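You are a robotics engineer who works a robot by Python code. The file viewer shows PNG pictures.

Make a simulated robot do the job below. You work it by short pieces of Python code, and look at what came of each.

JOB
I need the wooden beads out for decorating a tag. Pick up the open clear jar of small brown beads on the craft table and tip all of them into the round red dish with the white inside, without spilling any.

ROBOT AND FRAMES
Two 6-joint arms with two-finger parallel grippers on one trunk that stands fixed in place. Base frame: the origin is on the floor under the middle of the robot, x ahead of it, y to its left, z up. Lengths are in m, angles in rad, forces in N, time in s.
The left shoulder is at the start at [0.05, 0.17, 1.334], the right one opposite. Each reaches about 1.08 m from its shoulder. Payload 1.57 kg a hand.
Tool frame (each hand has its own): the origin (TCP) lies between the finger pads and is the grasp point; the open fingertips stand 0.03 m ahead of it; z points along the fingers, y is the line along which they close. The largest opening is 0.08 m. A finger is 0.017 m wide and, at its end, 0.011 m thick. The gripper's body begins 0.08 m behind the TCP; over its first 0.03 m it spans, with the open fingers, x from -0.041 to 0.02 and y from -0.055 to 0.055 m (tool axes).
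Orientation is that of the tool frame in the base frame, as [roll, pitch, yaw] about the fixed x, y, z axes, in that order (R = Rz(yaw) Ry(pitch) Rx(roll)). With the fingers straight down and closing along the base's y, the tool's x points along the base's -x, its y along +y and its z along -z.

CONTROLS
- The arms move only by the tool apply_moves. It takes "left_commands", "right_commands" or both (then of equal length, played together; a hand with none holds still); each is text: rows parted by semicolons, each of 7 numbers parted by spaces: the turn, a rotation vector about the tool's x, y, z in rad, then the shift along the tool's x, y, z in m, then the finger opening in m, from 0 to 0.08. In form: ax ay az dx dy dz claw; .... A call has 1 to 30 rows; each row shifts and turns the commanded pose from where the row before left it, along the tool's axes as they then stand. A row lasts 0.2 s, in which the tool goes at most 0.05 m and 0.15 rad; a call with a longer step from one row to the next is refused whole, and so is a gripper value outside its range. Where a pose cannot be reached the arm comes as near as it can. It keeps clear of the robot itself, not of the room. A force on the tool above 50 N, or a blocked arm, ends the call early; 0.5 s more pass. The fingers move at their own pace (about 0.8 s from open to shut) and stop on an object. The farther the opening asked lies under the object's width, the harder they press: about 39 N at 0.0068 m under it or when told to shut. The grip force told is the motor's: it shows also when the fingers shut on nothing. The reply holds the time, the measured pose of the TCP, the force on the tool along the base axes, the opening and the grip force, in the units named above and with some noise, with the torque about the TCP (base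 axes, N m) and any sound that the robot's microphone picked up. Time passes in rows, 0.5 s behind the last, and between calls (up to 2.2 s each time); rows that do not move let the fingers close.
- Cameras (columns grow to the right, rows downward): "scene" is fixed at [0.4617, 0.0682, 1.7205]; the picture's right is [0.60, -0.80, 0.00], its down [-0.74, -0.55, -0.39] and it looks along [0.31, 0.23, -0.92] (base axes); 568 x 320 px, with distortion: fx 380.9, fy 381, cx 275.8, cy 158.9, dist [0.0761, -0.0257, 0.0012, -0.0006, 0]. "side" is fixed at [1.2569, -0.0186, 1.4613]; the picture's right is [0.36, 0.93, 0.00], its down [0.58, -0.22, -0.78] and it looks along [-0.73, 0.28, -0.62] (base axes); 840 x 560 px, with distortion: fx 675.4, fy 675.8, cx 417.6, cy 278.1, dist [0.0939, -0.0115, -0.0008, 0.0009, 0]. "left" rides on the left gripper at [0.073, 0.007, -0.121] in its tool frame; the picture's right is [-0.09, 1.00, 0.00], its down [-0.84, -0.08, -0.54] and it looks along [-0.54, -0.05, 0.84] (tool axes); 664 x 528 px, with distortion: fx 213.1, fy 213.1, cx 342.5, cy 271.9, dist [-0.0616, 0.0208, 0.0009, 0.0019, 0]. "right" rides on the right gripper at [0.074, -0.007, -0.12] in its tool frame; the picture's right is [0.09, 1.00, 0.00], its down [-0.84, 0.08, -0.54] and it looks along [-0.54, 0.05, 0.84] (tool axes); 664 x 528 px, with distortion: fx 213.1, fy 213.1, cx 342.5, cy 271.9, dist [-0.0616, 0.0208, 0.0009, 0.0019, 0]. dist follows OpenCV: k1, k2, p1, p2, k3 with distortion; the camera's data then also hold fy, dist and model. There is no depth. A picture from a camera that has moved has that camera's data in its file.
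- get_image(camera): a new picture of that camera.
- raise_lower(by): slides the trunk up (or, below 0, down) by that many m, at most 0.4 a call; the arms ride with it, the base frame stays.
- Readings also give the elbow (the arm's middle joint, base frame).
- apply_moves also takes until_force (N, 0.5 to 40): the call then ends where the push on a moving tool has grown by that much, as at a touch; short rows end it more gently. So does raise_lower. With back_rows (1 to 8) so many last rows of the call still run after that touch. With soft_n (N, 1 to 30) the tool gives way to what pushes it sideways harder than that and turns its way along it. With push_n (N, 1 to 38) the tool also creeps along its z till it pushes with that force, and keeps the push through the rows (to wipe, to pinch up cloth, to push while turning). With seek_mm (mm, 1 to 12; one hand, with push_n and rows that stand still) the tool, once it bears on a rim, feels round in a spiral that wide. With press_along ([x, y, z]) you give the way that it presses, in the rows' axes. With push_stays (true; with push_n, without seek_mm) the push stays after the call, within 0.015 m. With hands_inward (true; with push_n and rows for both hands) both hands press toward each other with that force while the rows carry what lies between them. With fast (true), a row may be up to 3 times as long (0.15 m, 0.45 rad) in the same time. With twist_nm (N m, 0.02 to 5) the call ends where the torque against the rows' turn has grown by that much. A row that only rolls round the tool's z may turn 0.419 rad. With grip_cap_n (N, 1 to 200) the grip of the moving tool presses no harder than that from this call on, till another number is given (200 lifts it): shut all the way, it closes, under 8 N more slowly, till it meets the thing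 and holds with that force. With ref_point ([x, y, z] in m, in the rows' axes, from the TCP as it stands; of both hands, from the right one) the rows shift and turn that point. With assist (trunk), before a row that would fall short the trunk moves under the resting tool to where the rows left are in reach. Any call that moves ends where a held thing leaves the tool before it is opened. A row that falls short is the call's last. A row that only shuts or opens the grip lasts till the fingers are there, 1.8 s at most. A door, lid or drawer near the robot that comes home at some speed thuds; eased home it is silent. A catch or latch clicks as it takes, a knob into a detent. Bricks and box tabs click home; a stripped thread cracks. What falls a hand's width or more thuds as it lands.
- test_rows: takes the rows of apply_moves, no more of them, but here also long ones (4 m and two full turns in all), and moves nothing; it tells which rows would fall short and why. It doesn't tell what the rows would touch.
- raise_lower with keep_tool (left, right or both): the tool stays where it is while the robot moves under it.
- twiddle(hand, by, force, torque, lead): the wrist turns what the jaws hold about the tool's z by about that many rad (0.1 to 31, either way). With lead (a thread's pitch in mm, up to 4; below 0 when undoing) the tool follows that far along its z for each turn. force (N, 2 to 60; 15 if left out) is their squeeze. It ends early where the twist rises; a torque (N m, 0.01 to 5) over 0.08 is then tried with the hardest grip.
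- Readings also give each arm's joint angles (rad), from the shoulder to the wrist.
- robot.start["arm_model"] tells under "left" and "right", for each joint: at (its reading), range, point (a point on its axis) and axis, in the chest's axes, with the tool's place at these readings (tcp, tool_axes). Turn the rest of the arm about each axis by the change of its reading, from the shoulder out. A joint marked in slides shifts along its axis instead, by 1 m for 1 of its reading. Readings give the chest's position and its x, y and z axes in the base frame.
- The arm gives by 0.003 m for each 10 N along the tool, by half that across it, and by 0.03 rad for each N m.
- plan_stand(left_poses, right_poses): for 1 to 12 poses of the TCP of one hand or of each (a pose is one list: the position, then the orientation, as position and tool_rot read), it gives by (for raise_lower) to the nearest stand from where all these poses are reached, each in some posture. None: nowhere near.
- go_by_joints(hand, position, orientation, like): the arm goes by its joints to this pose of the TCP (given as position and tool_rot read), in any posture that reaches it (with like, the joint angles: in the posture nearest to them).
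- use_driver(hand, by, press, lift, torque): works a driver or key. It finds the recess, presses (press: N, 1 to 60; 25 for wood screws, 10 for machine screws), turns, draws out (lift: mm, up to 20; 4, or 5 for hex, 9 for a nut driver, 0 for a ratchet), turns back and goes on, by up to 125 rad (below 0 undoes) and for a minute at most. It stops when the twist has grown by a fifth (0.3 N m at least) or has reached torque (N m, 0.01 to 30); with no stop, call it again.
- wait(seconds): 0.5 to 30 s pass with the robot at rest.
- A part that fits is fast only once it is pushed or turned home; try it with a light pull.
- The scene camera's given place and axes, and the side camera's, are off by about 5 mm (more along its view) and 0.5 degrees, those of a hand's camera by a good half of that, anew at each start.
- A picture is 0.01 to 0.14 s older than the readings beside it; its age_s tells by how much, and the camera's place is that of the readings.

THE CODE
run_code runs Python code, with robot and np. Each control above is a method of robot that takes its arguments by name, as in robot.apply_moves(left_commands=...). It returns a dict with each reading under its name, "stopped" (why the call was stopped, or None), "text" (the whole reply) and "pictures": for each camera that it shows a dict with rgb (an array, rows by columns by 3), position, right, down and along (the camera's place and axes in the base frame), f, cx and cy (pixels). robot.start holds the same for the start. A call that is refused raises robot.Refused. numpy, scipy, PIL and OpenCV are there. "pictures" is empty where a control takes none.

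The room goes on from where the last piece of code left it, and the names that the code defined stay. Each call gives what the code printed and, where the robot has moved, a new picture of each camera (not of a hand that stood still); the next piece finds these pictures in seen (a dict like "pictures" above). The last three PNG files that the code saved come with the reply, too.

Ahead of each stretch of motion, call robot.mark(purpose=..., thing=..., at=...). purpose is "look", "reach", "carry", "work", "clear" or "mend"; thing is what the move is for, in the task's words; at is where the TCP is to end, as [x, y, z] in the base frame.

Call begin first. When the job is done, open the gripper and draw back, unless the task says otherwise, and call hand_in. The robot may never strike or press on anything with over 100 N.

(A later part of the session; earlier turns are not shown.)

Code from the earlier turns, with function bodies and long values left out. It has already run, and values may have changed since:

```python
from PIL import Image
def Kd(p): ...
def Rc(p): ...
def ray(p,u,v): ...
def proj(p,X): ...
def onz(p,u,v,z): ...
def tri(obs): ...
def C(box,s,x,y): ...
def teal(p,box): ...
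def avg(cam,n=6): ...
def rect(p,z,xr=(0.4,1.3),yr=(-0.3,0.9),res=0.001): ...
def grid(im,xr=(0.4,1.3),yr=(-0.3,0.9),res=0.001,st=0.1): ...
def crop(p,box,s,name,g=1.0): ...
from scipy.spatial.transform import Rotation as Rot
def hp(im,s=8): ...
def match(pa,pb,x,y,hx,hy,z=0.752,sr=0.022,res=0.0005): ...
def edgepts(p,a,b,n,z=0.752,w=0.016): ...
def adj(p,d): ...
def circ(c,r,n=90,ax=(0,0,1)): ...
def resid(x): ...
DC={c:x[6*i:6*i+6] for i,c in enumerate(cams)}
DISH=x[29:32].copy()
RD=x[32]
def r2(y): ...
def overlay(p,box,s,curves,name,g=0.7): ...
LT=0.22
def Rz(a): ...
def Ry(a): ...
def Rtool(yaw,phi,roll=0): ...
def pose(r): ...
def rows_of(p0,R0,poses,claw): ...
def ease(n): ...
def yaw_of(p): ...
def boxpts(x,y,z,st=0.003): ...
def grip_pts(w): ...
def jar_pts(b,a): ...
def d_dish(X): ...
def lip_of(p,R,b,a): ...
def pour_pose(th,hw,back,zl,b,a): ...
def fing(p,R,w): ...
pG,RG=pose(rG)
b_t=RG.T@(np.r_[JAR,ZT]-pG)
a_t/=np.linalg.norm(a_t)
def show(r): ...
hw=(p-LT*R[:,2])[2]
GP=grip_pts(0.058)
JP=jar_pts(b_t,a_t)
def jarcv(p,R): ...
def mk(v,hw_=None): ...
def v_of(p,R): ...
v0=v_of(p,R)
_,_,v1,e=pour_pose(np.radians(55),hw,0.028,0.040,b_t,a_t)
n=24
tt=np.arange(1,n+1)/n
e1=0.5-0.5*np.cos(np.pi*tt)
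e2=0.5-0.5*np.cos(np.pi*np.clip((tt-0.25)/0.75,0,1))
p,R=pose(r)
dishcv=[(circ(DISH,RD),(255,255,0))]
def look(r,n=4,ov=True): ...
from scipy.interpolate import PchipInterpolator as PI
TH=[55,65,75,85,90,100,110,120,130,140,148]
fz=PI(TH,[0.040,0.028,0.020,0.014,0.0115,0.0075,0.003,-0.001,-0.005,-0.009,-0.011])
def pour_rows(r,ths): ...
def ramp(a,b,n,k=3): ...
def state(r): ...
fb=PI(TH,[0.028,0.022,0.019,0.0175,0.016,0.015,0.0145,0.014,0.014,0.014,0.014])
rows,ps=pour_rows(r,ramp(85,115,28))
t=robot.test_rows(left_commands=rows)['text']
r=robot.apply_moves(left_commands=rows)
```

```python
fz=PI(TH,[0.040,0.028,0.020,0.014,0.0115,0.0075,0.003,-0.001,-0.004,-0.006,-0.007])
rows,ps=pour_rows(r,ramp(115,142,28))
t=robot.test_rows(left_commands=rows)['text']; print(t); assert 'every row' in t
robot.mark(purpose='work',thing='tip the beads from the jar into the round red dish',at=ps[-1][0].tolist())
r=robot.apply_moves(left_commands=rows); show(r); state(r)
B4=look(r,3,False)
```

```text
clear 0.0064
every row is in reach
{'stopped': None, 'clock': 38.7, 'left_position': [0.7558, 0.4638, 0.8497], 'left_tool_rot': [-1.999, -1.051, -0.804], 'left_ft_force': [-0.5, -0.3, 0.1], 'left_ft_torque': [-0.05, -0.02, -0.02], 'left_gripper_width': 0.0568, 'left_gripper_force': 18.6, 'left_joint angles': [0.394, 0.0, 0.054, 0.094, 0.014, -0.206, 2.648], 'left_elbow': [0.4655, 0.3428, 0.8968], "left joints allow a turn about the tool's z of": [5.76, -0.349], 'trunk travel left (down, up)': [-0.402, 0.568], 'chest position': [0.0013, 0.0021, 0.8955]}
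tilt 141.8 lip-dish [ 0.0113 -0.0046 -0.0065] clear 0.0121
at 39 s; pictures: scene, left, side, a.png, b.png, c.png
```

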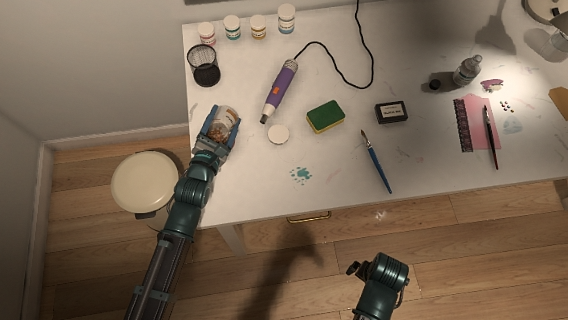

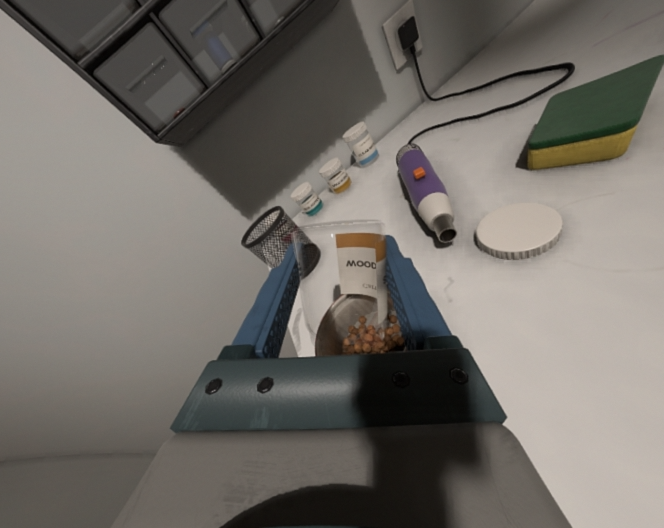

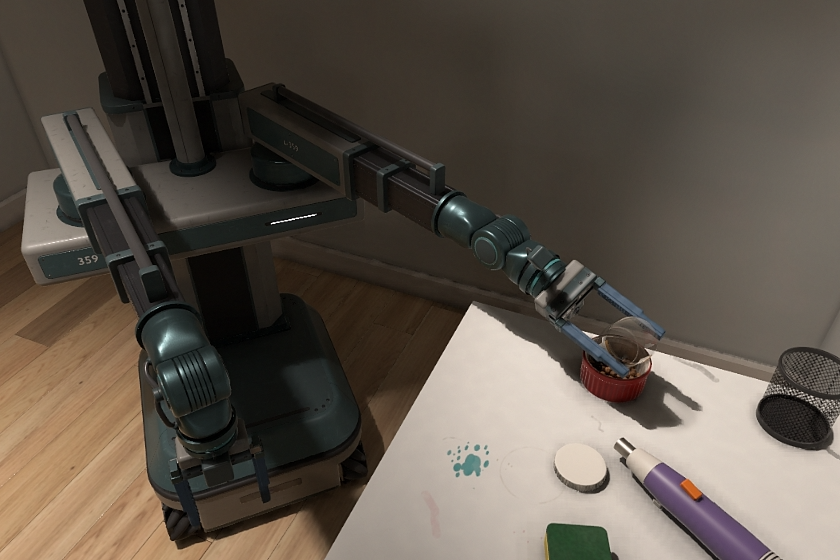

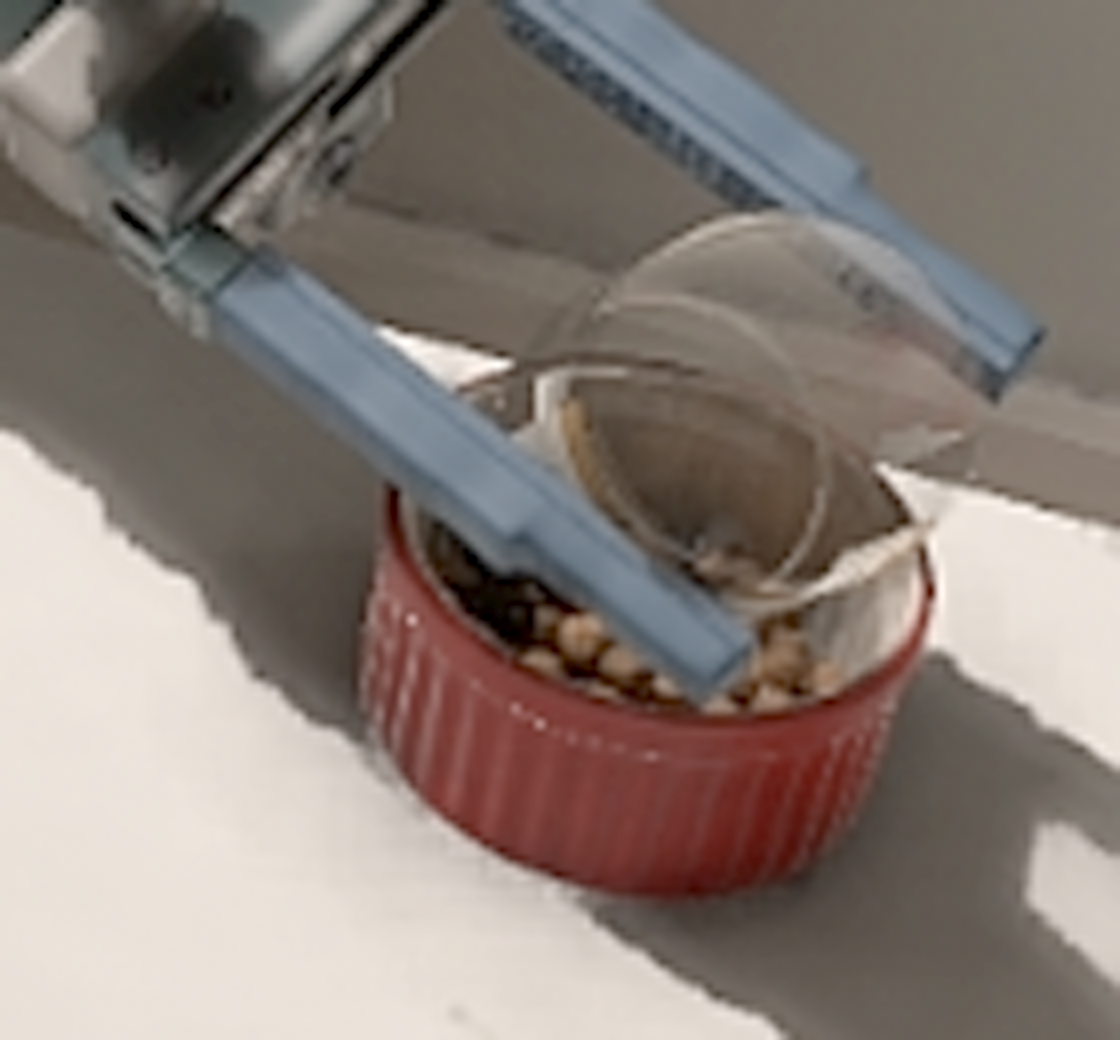

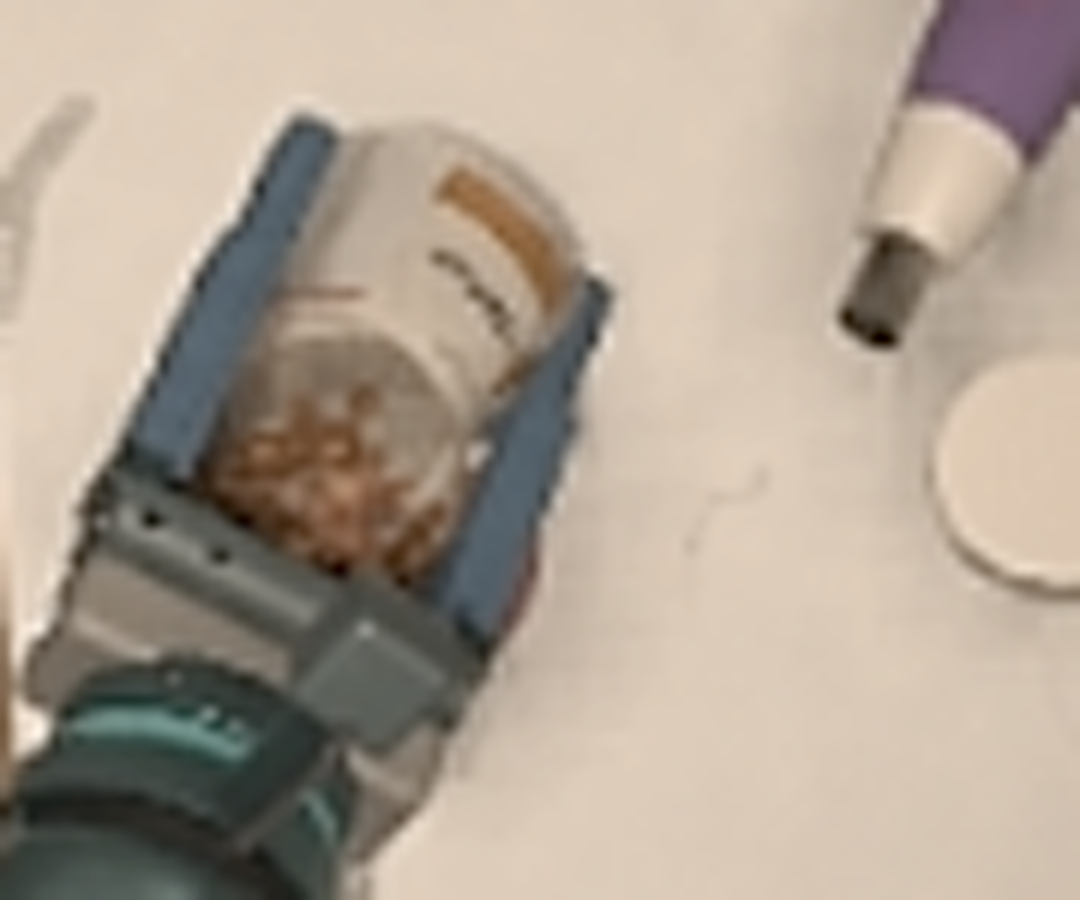

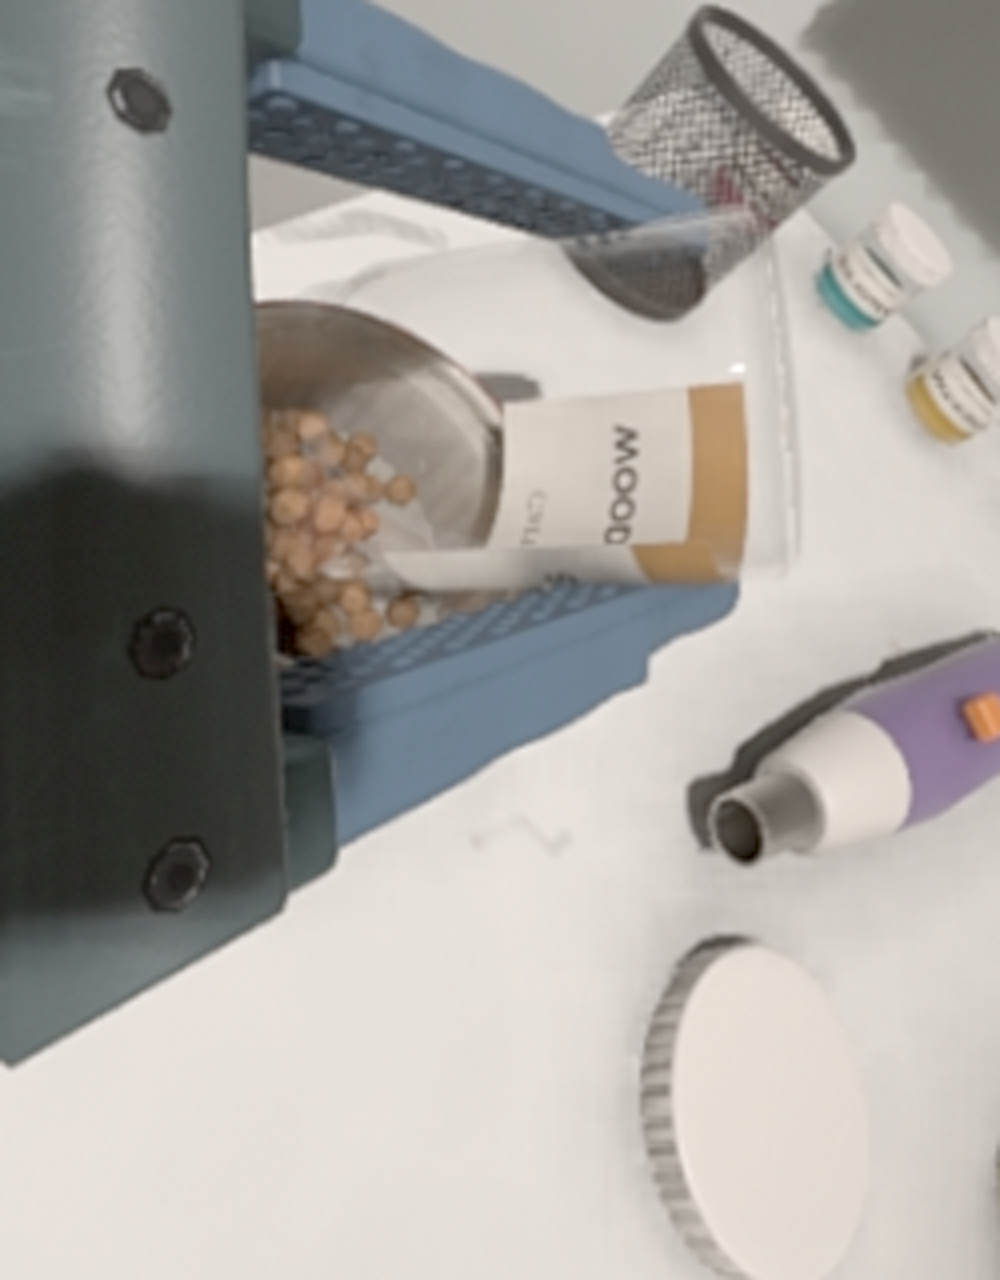

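```python
p,R=pose(r); A=R@a_t; b=p+R@b_t; dn=np.array([0,0,-1.])+A*A[2]; dn/=np.linalg.norm(dn); sd=np.cross(A,dn)
arc=np.array([b+A*0.064+0.024*(np.cos(t)*dn+np.sin(t)*sd) for t in np.linspace(-0.7,0.7,25)])
arc2=np.array([b+A*0.079+0.025*(np.cos(t)*dn+np.sin(t)*sd) for t in np.linspace(-np.pi,np.pi,90)])
cv=[(arc,(0,255,0)),(arc2,(0,255,255))]
overlay(B4['left'],(300,270,420,365),9,cv,'a.png',0.7)
overlay(B4['scene'],(200,100,245,150),18,cv,'b.png',0.8);
```

```text
at 39 s; pictures: a.png, b.png
```

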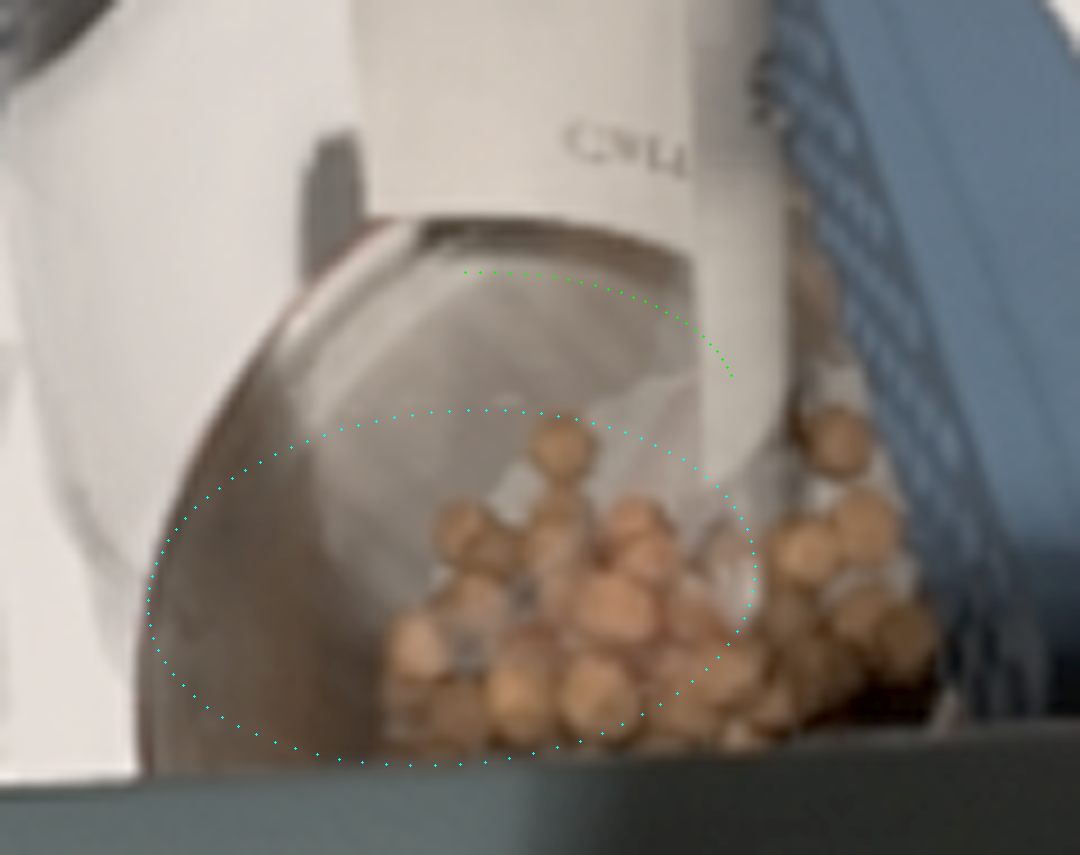

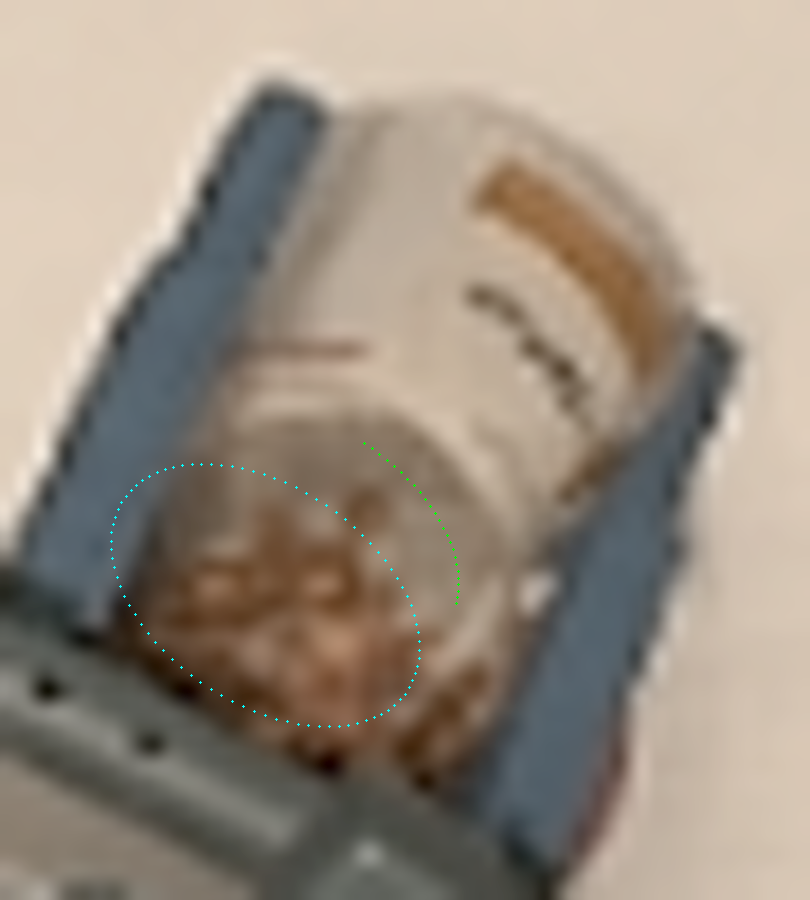

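```python
print(tri([(B4['left'],*C((300,270),9,562,447)),(B4['scene'],*C((200,100),18,368,512))]))
o,d=ray(B4['left'],*C((300,270),9,562,447)); print(o,d)
for z in [0.76,0.78,0.797]:
    X=o+d*(z-o[2])/d[2]; print(z,X,(proj(B4['scene'],X)[0]-[200,100]+.5)*18,(proj(B4['side'],X)[0]-[535,290]+.5)*8,'dia',65/9*((X-o)@B4['left']['along'])/213)
# way back: right the jar while leaving the dish, end upright over its old spot, 12 mm farther from the table edge
vG=v_of(pG,RG); v0=v_of(*pose(r)); p,R=pose(r); hw=(p-LT*R[:,2])[2]
vE=vG.copy(); vE[:2]+=0.012*np.array([0.707,0.707]); vE[3]=0
n=30; tt=np.arange(1,n+1)/n
sm=lambda t:0.5-0.5*np.cos(np.pi*np.clip(t,0,1))
ps=[]
for t in tt:
    v=v0.copy(); v[:2]+=(vE[:2]-v0[:2])*sm((t-0.04)/0.96); v[3]+=(vE[3]-v0[3])*sm(t); v[2]+=(vE[2]-v0[2])*sm((t-0.3)/0.7)-0.045*sm(t/0.16)*(1-sm((t-0.3)/0.7))
    ps.append(mk(v))
print([round(min(d_dish(q+JP@M.T),d_dish(q+GP@M.T)),3) for q,M in ps])
rows=rows_of(p,R,ps,0.0); print(max(np.linalg.norm([float(x) for x in s.split()[:3]]) for s in rows.split(';')))
print(robot.test_rows(left_commands=rows)['text'])
```

```text
(array([0.759 , 0.4932, 0.7686]), [array([ 1.1, -0.9]), array([-0.5,  0.1])])
[0.6739 0.3876 0.9345] [ 0.3926  0.4972 -0.7738]
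0.76 [0.7624 0.4997 0.76  ] [348.9082 500.8595] [837.7561 761.8227] dia 0.007434890376326547
0.78 [0.7523 0.4869 0.78  ] [352.1112 531.8937] [759.9261 659.4546] dia 0.006582753943509749
0.797 [0.7437 0.4759 0.797 ] [354.95   559.4246] [692.9087 571.1929] dia 0.005858437975615473
[np.float64(0.013), np.float64(0.014), np.float64(0.016), np.float64(0.016), np.float64(0.014), np.float64(0.012), np.float64(0.01), np.float64(0.009), np.float64(0.012), np.float64(0.017), np.float64(0.026), np.float64(0.038), np.float64(0.053), np.float64(0.068), np.float64(0.086), np.float64(0.105), np.float64(0.124), np.float64(0.138), np.float64(0.152), np.float64(0.167), np.float64(0.182), np.float64(0.198), np.float64(0.212), np.float64(0.224), np.float64(0.233), np.float64(0.24), np.float64(0.245), np.float64(0.249), np.float64(0.251), np.float64(0.252)]
0.14598582225682055
every row is in reach
at 39 s; pictures: scene, side
```

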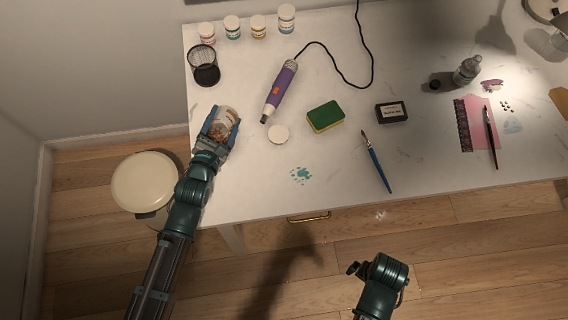

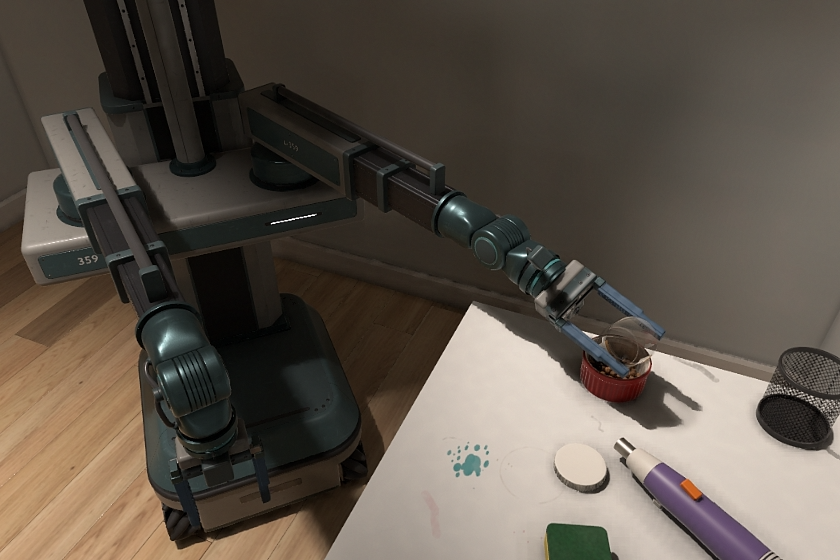

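```python
ps=[]
for t in tt:
    v=v0.copy(); v[:2]+=(vE[:2]-v0[:2])*sm((t-0.07)/0.93); v[3]+=(vE[3]-v0[3])*sm(t); v[2]+=(vE[2]-v0[2])*sm((t-0.3)/0.7)-0.07*sm(t/0.2)*(1-sm((t-0.3)/0.7))
    ps.append(mk(v))
print('clear',min(min(d_dish(q+JP@M.T),d_dish(q+GP@M.T)) for q,M in ps))
rows=rows_of(p,R,ps,0.0)
t=robot.test_rows(left_commands=rows)['text']; print(t); assert 'every row' in t
robot.mark(purpose='carry',thing='emptied clear jar',at=[float(vE[0]),float(vE[1]),float(pG[2])])
r=robot.apply_moves(left_commands=rows); show(r)
p,R=pose(r); print('jar base',p+R@b_t,'axis',R@a_t)
B5={k:avg(k,3) for k in ['scene','side','left']}
crop(B5['side'],(570,325,670,415),10,'a.png',0.7); crop(B5['left'],(250,190,440,370),5,'b.png',0.6); crop(B5['side'],(320,370,450,520),6,'c.png',0.7);
```

```text
clear 0.012621826612984726
every row is in reach
{'stopped': None, 'clock': 45.1, 'left_position': [0.8121, 0.1216, 0.8389], 'left_tool_rot': [-3.122, 1.315, 3.104], 'left_ft_force': [0.3, -0.9, -0.6], 'left_ft_torque': [0.02, -0.01, 0.03], 'left_gripper_width': 0.0568, 'left_gripper_force': 18.4, 'left_joint angles': [-0.066, 0.0, 0.058, 0.093, -0.026, -0.255, 0.031], 'left_elbow': [0.4983, 0.1421, 0.8977], "left joints allow a turn about the tool's z of": [0.0, 0.0], 'trunk travel left (down, up)': [-0.402, 0.568], 'chest position': [0.0013, 0.0017, 0.8955]}
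jar base [0.8144 0.1213 0.812 ] axis [-0.0028  0.0051  1.    ]
at 45 s; pictures: scene, left, side, a.png, b.png, c.png
```

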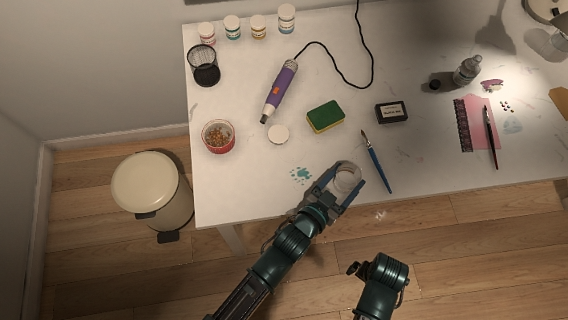

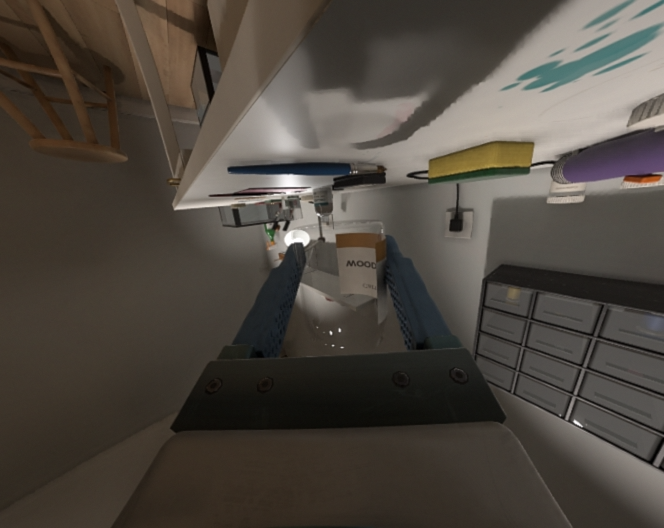

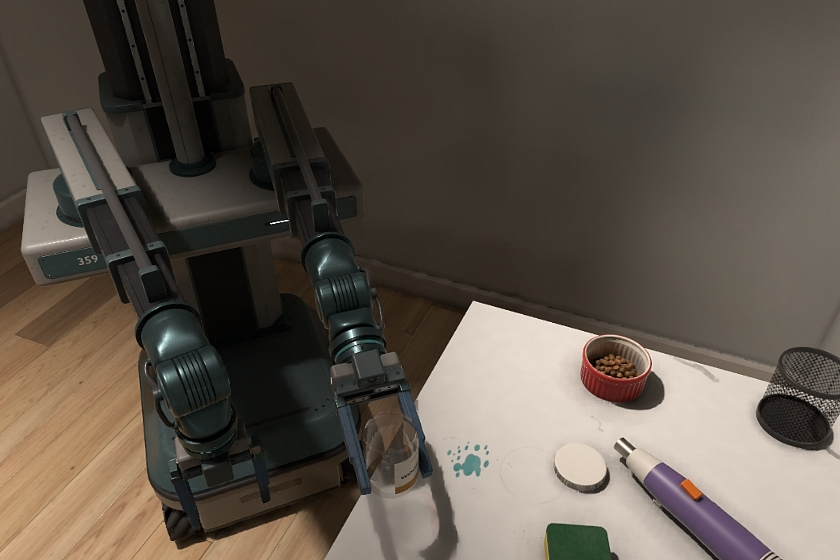

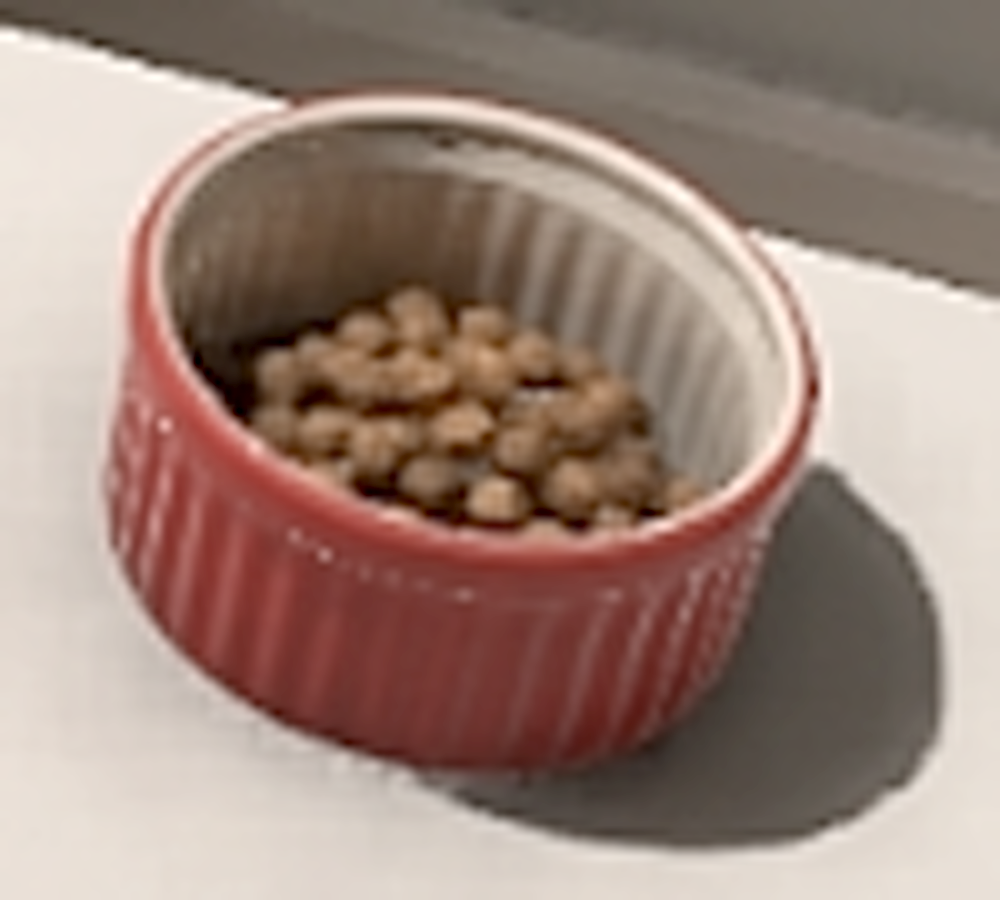

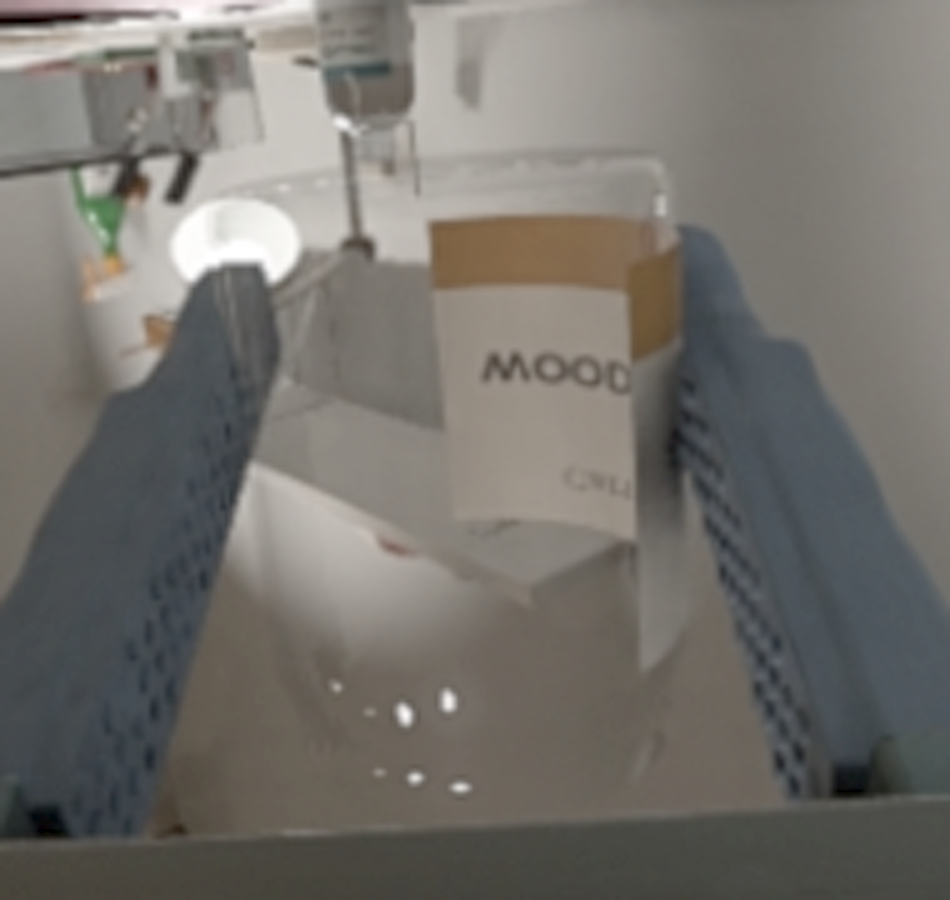

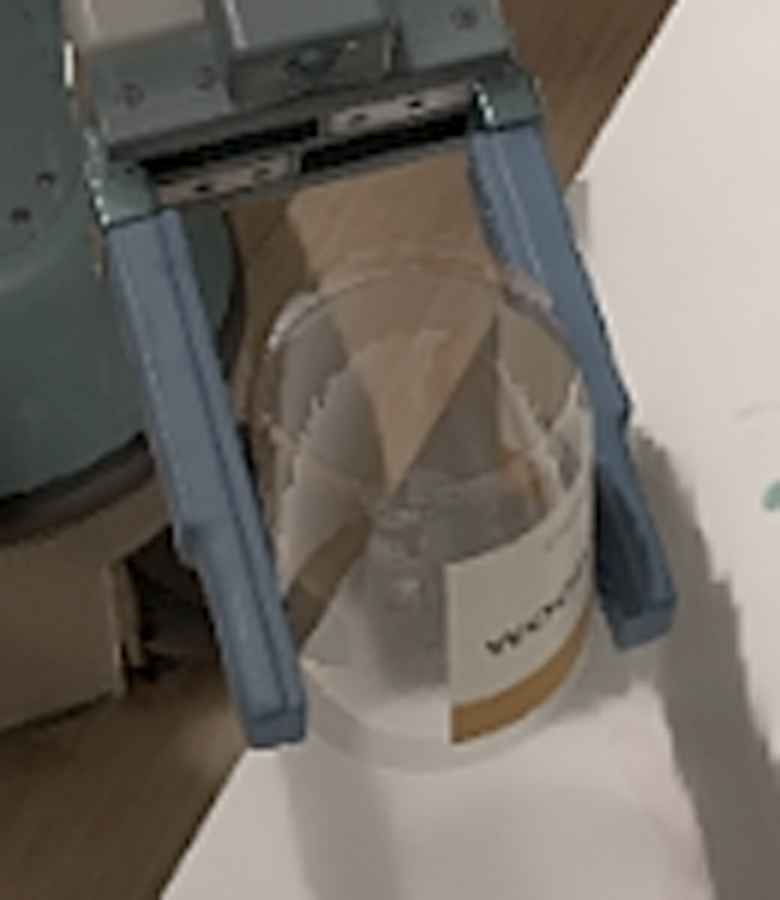

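```python
robot.mark(purpose='carry',thing='emptied clear jar',at=[0.812,0.1216,0.779])
r=robot.raise_lower(by=-0.061,until_force=4); show(r)
p,R=pose(r); print('jar base',p+R@b_t,'axis',R@a_t)
```

```text
{'stopped': None, 'clock': 49.5, 'left_position': [0.8099, 0.1213, 0.7789], 'left_tool_rot': [-3.119, 1.313, 3.104], 'left_ft_force': [-0.1, 0.6, 0.0], 'left_ft_torque': [-0.01, 0.02, 0.03], 'left_gripper_width': 0.0568, 'left_gripper_force': 19.1, 'left_joint angles': [-0.066, 0.0, 0.058, 0.091, -0.026, -0.257, 0.033], 'left_elbow': [0.4986, 0.1415, 0.8355], 'trunk travel left (down, up)': [-0.341, 0.629], 'chest position': [0.0004, 0.0001, 0.8354]}
jar base [0.8122 0.121  0.752 ] axis [-0.0007  0.0058  1.    ]
at 50 s; pictures: scene, right, left, side
```

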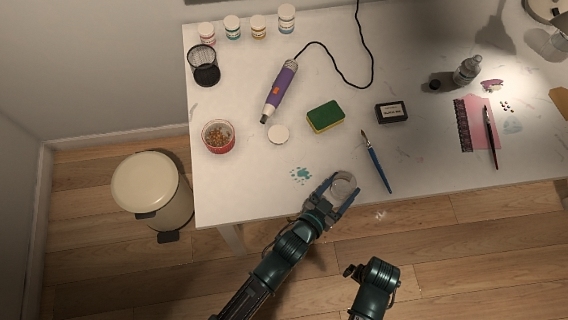

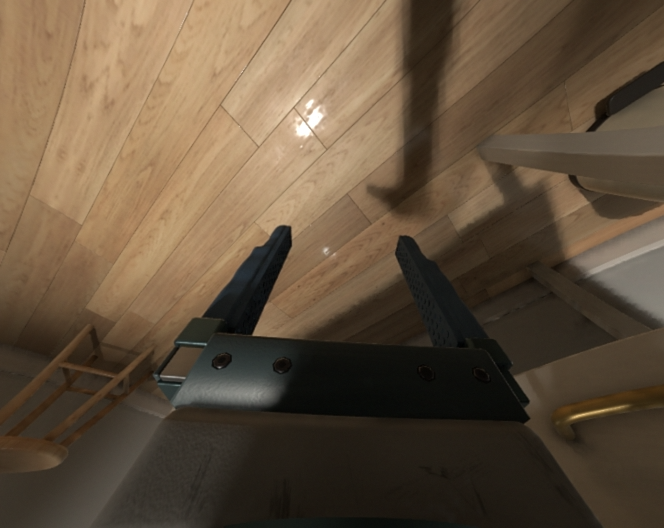

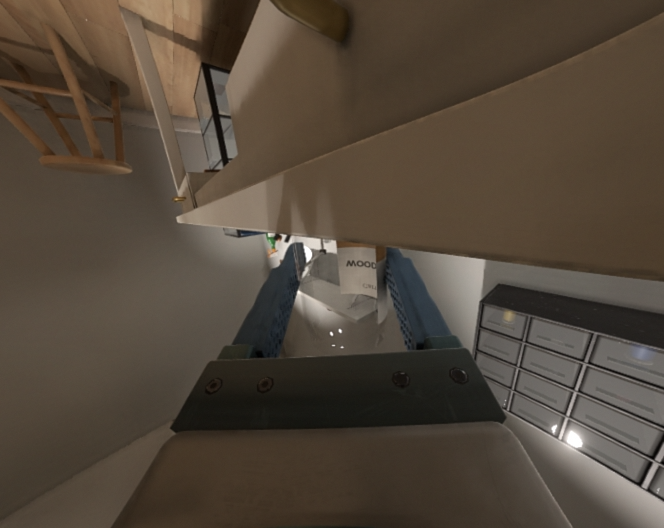

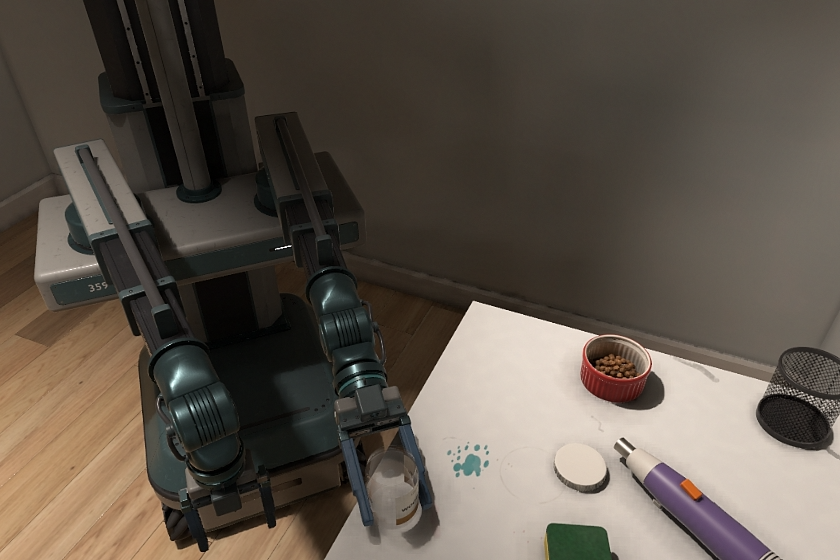

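```python
robot.mark(purpose='clear',thing='emptied clear jar',at=[0.81,0.121,0.979])
r=robot.apply_moves(left_commands="0 0 0 0 0 0 0.08"); show(r)
assert r['left_gripper_width']>0.077
r=robot.raise_lower(by=0.2); show(r)
F={k:avg(k,4) for k in ['scene','side']}
crop(F['scene'],(100,10,420,270),4,'a.png',0.8); crop(F['side'],(320,270,840,560),3,'b.png',0.8);
```

```text
{'stopped': None, 'clock': 50.9, 'left_position': [0.8101, 0.1217, 0.7784], 'left_tool_rot': [-3.12, 1.31, 3.103], 'left_ft_force': [-0.3, 0.0, 0.5], 'left_mean force': [0.16, -0.03, -0.07], 'left_ft_torque': [-0.03, 0.02, -0.03], 'left_gripper_width': 0.08, 'left_gripper_force': 0.1, 'left_joint angles': [-0.066, 0.0, 0.058, 0.091, -0.023, -0.258, 0.03], 'left_elbow': [0.4981, 0.1401, 0.8342], "left joints allow a turn about the tool's z of": [2.967, -2.967], 'trunk travel left (down, up)': [-0.341, 0.629], 'chest position': [0.0004, 0.0001, 0.8354]}
{'stopped': None, 'clock': 53.7, 'left_position': [0.8112, 0.1206, 0.9775], 'left_tool_rot': [-3.119, 1.312, 3.105], 'left_ft_force': [-0.1, 0.9, -0.4], 'left_ft_torque': [0.0, -0.05, 0.0], 'left_gripper_width': 0.08, 'left_gripper_force': 0.1, 'left_joint angles': [-0.066, 0.0, 0.058, 0.091, -0.03, -0.257, 0.037], 'left_elbow': [0.4979, 0.1384, 1.0355], 'trunk travel left (down, up)': [-0.541, 0.429], 'chest position': [0.0006, -0.0005, 1.0358]}
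at 54 s; pictures: scene, right, left, side, a.png, b.png
```

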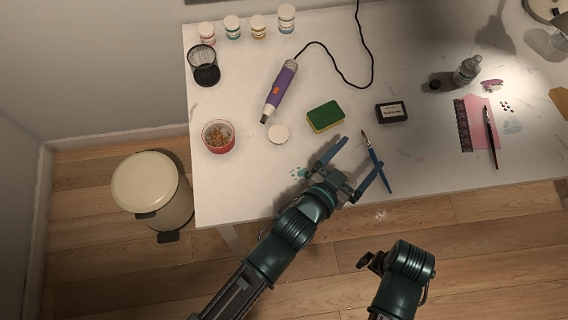

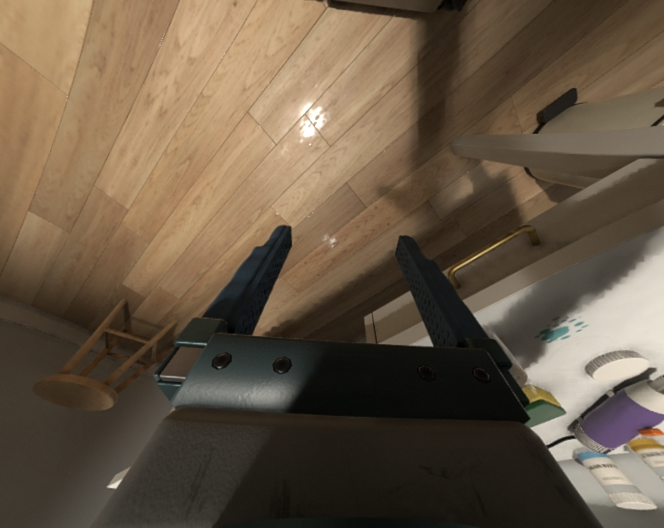

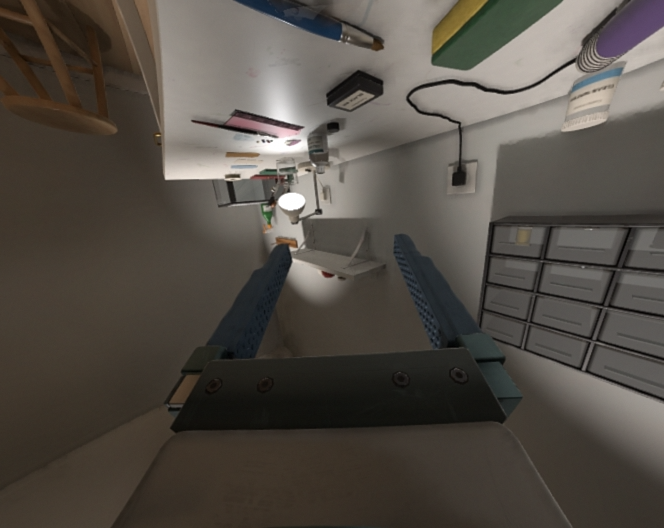

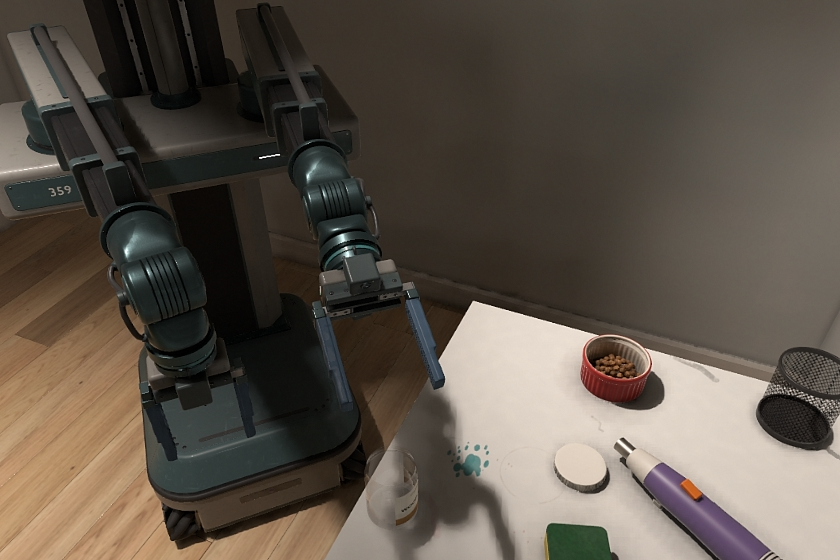

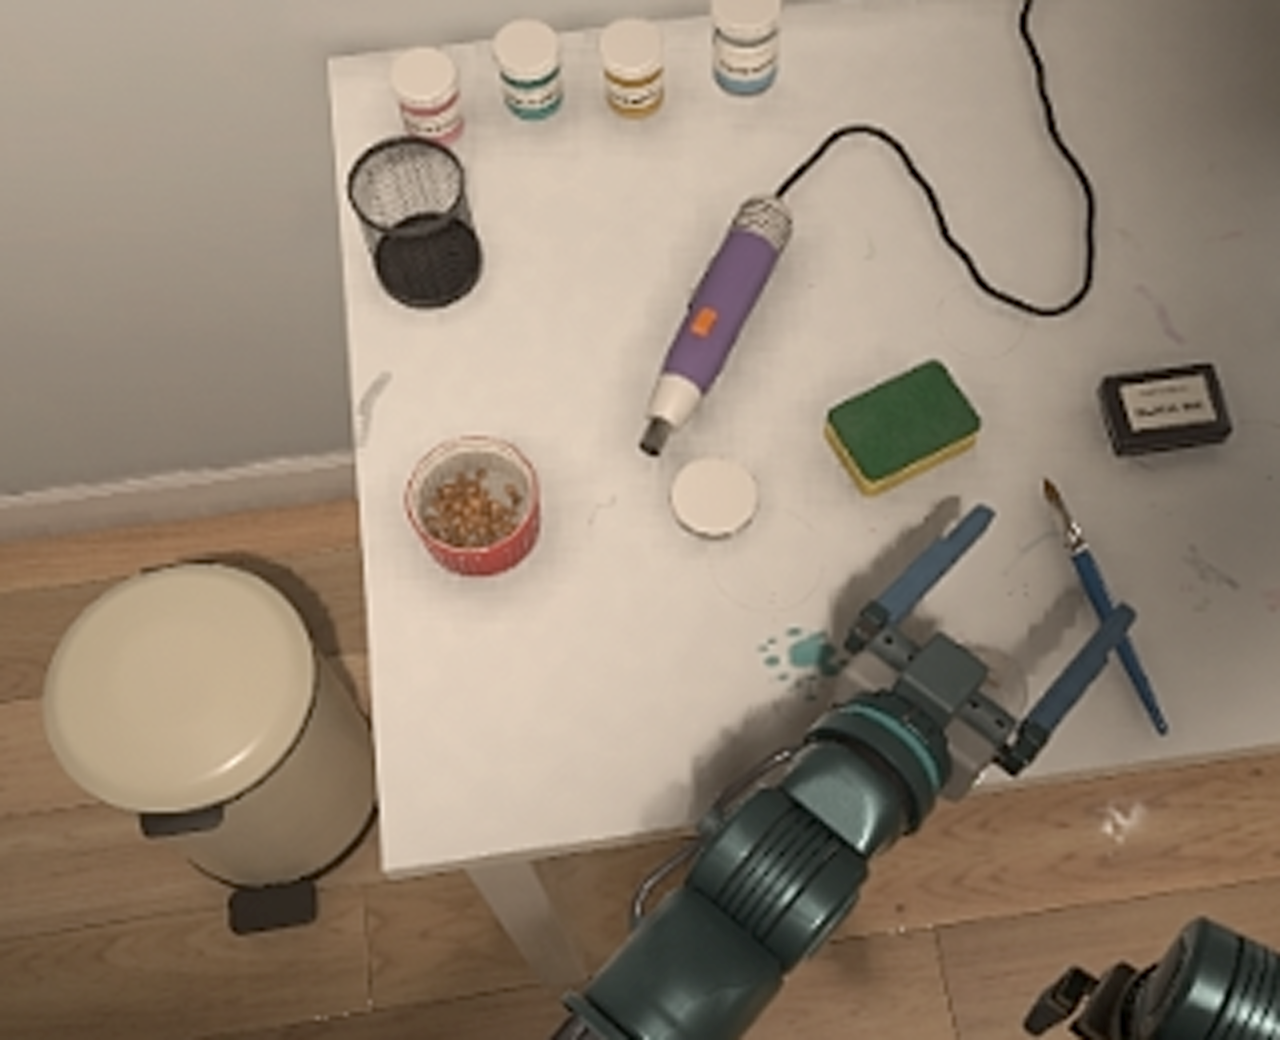

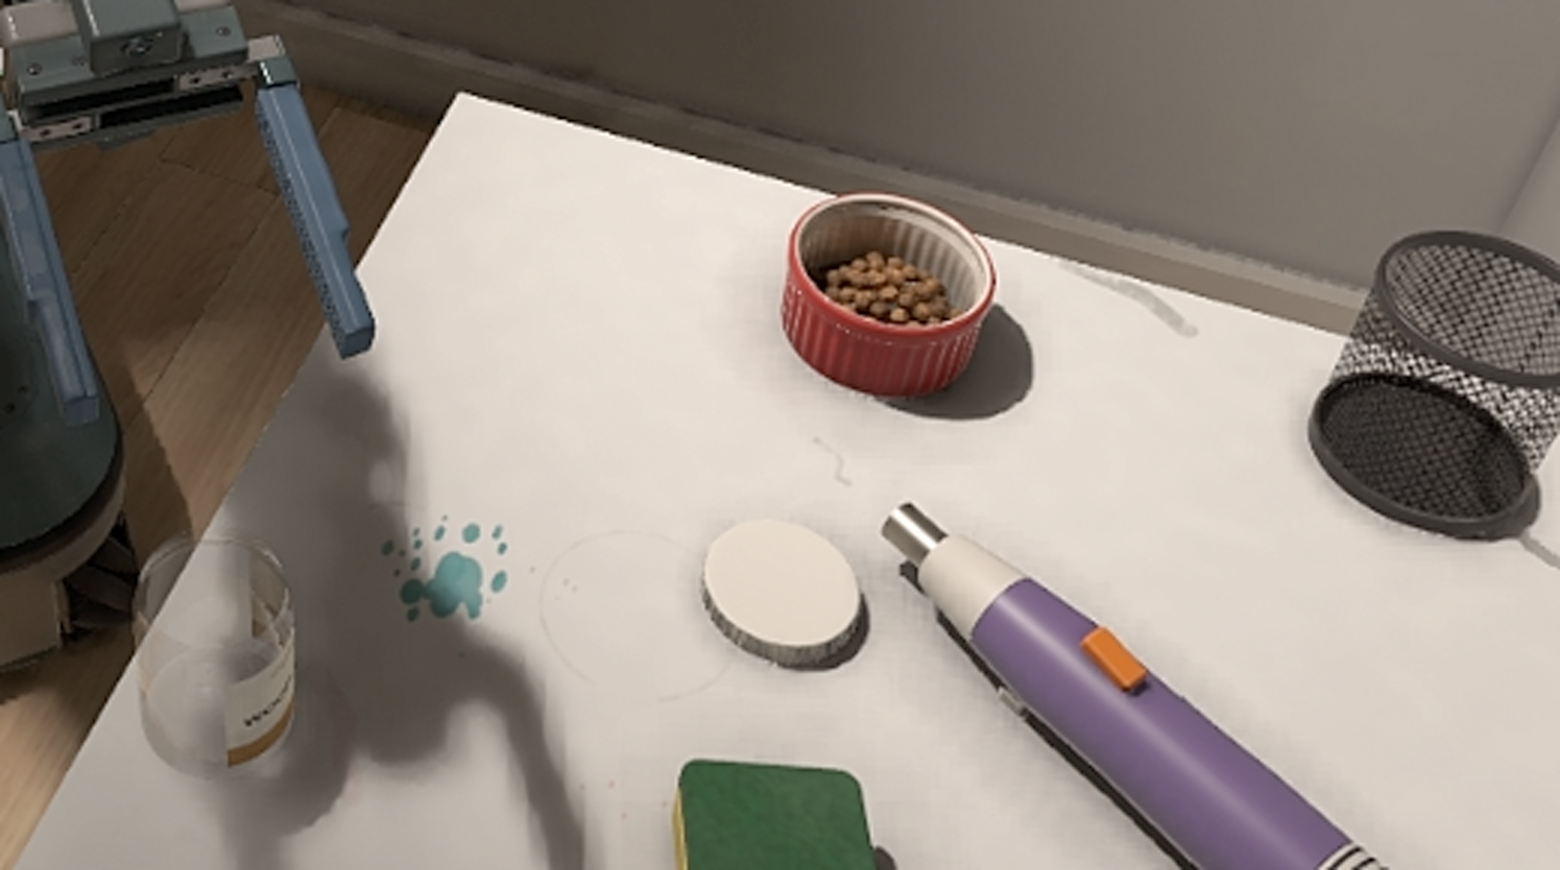

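Request:
hand_in()

```text
Handed in.
```

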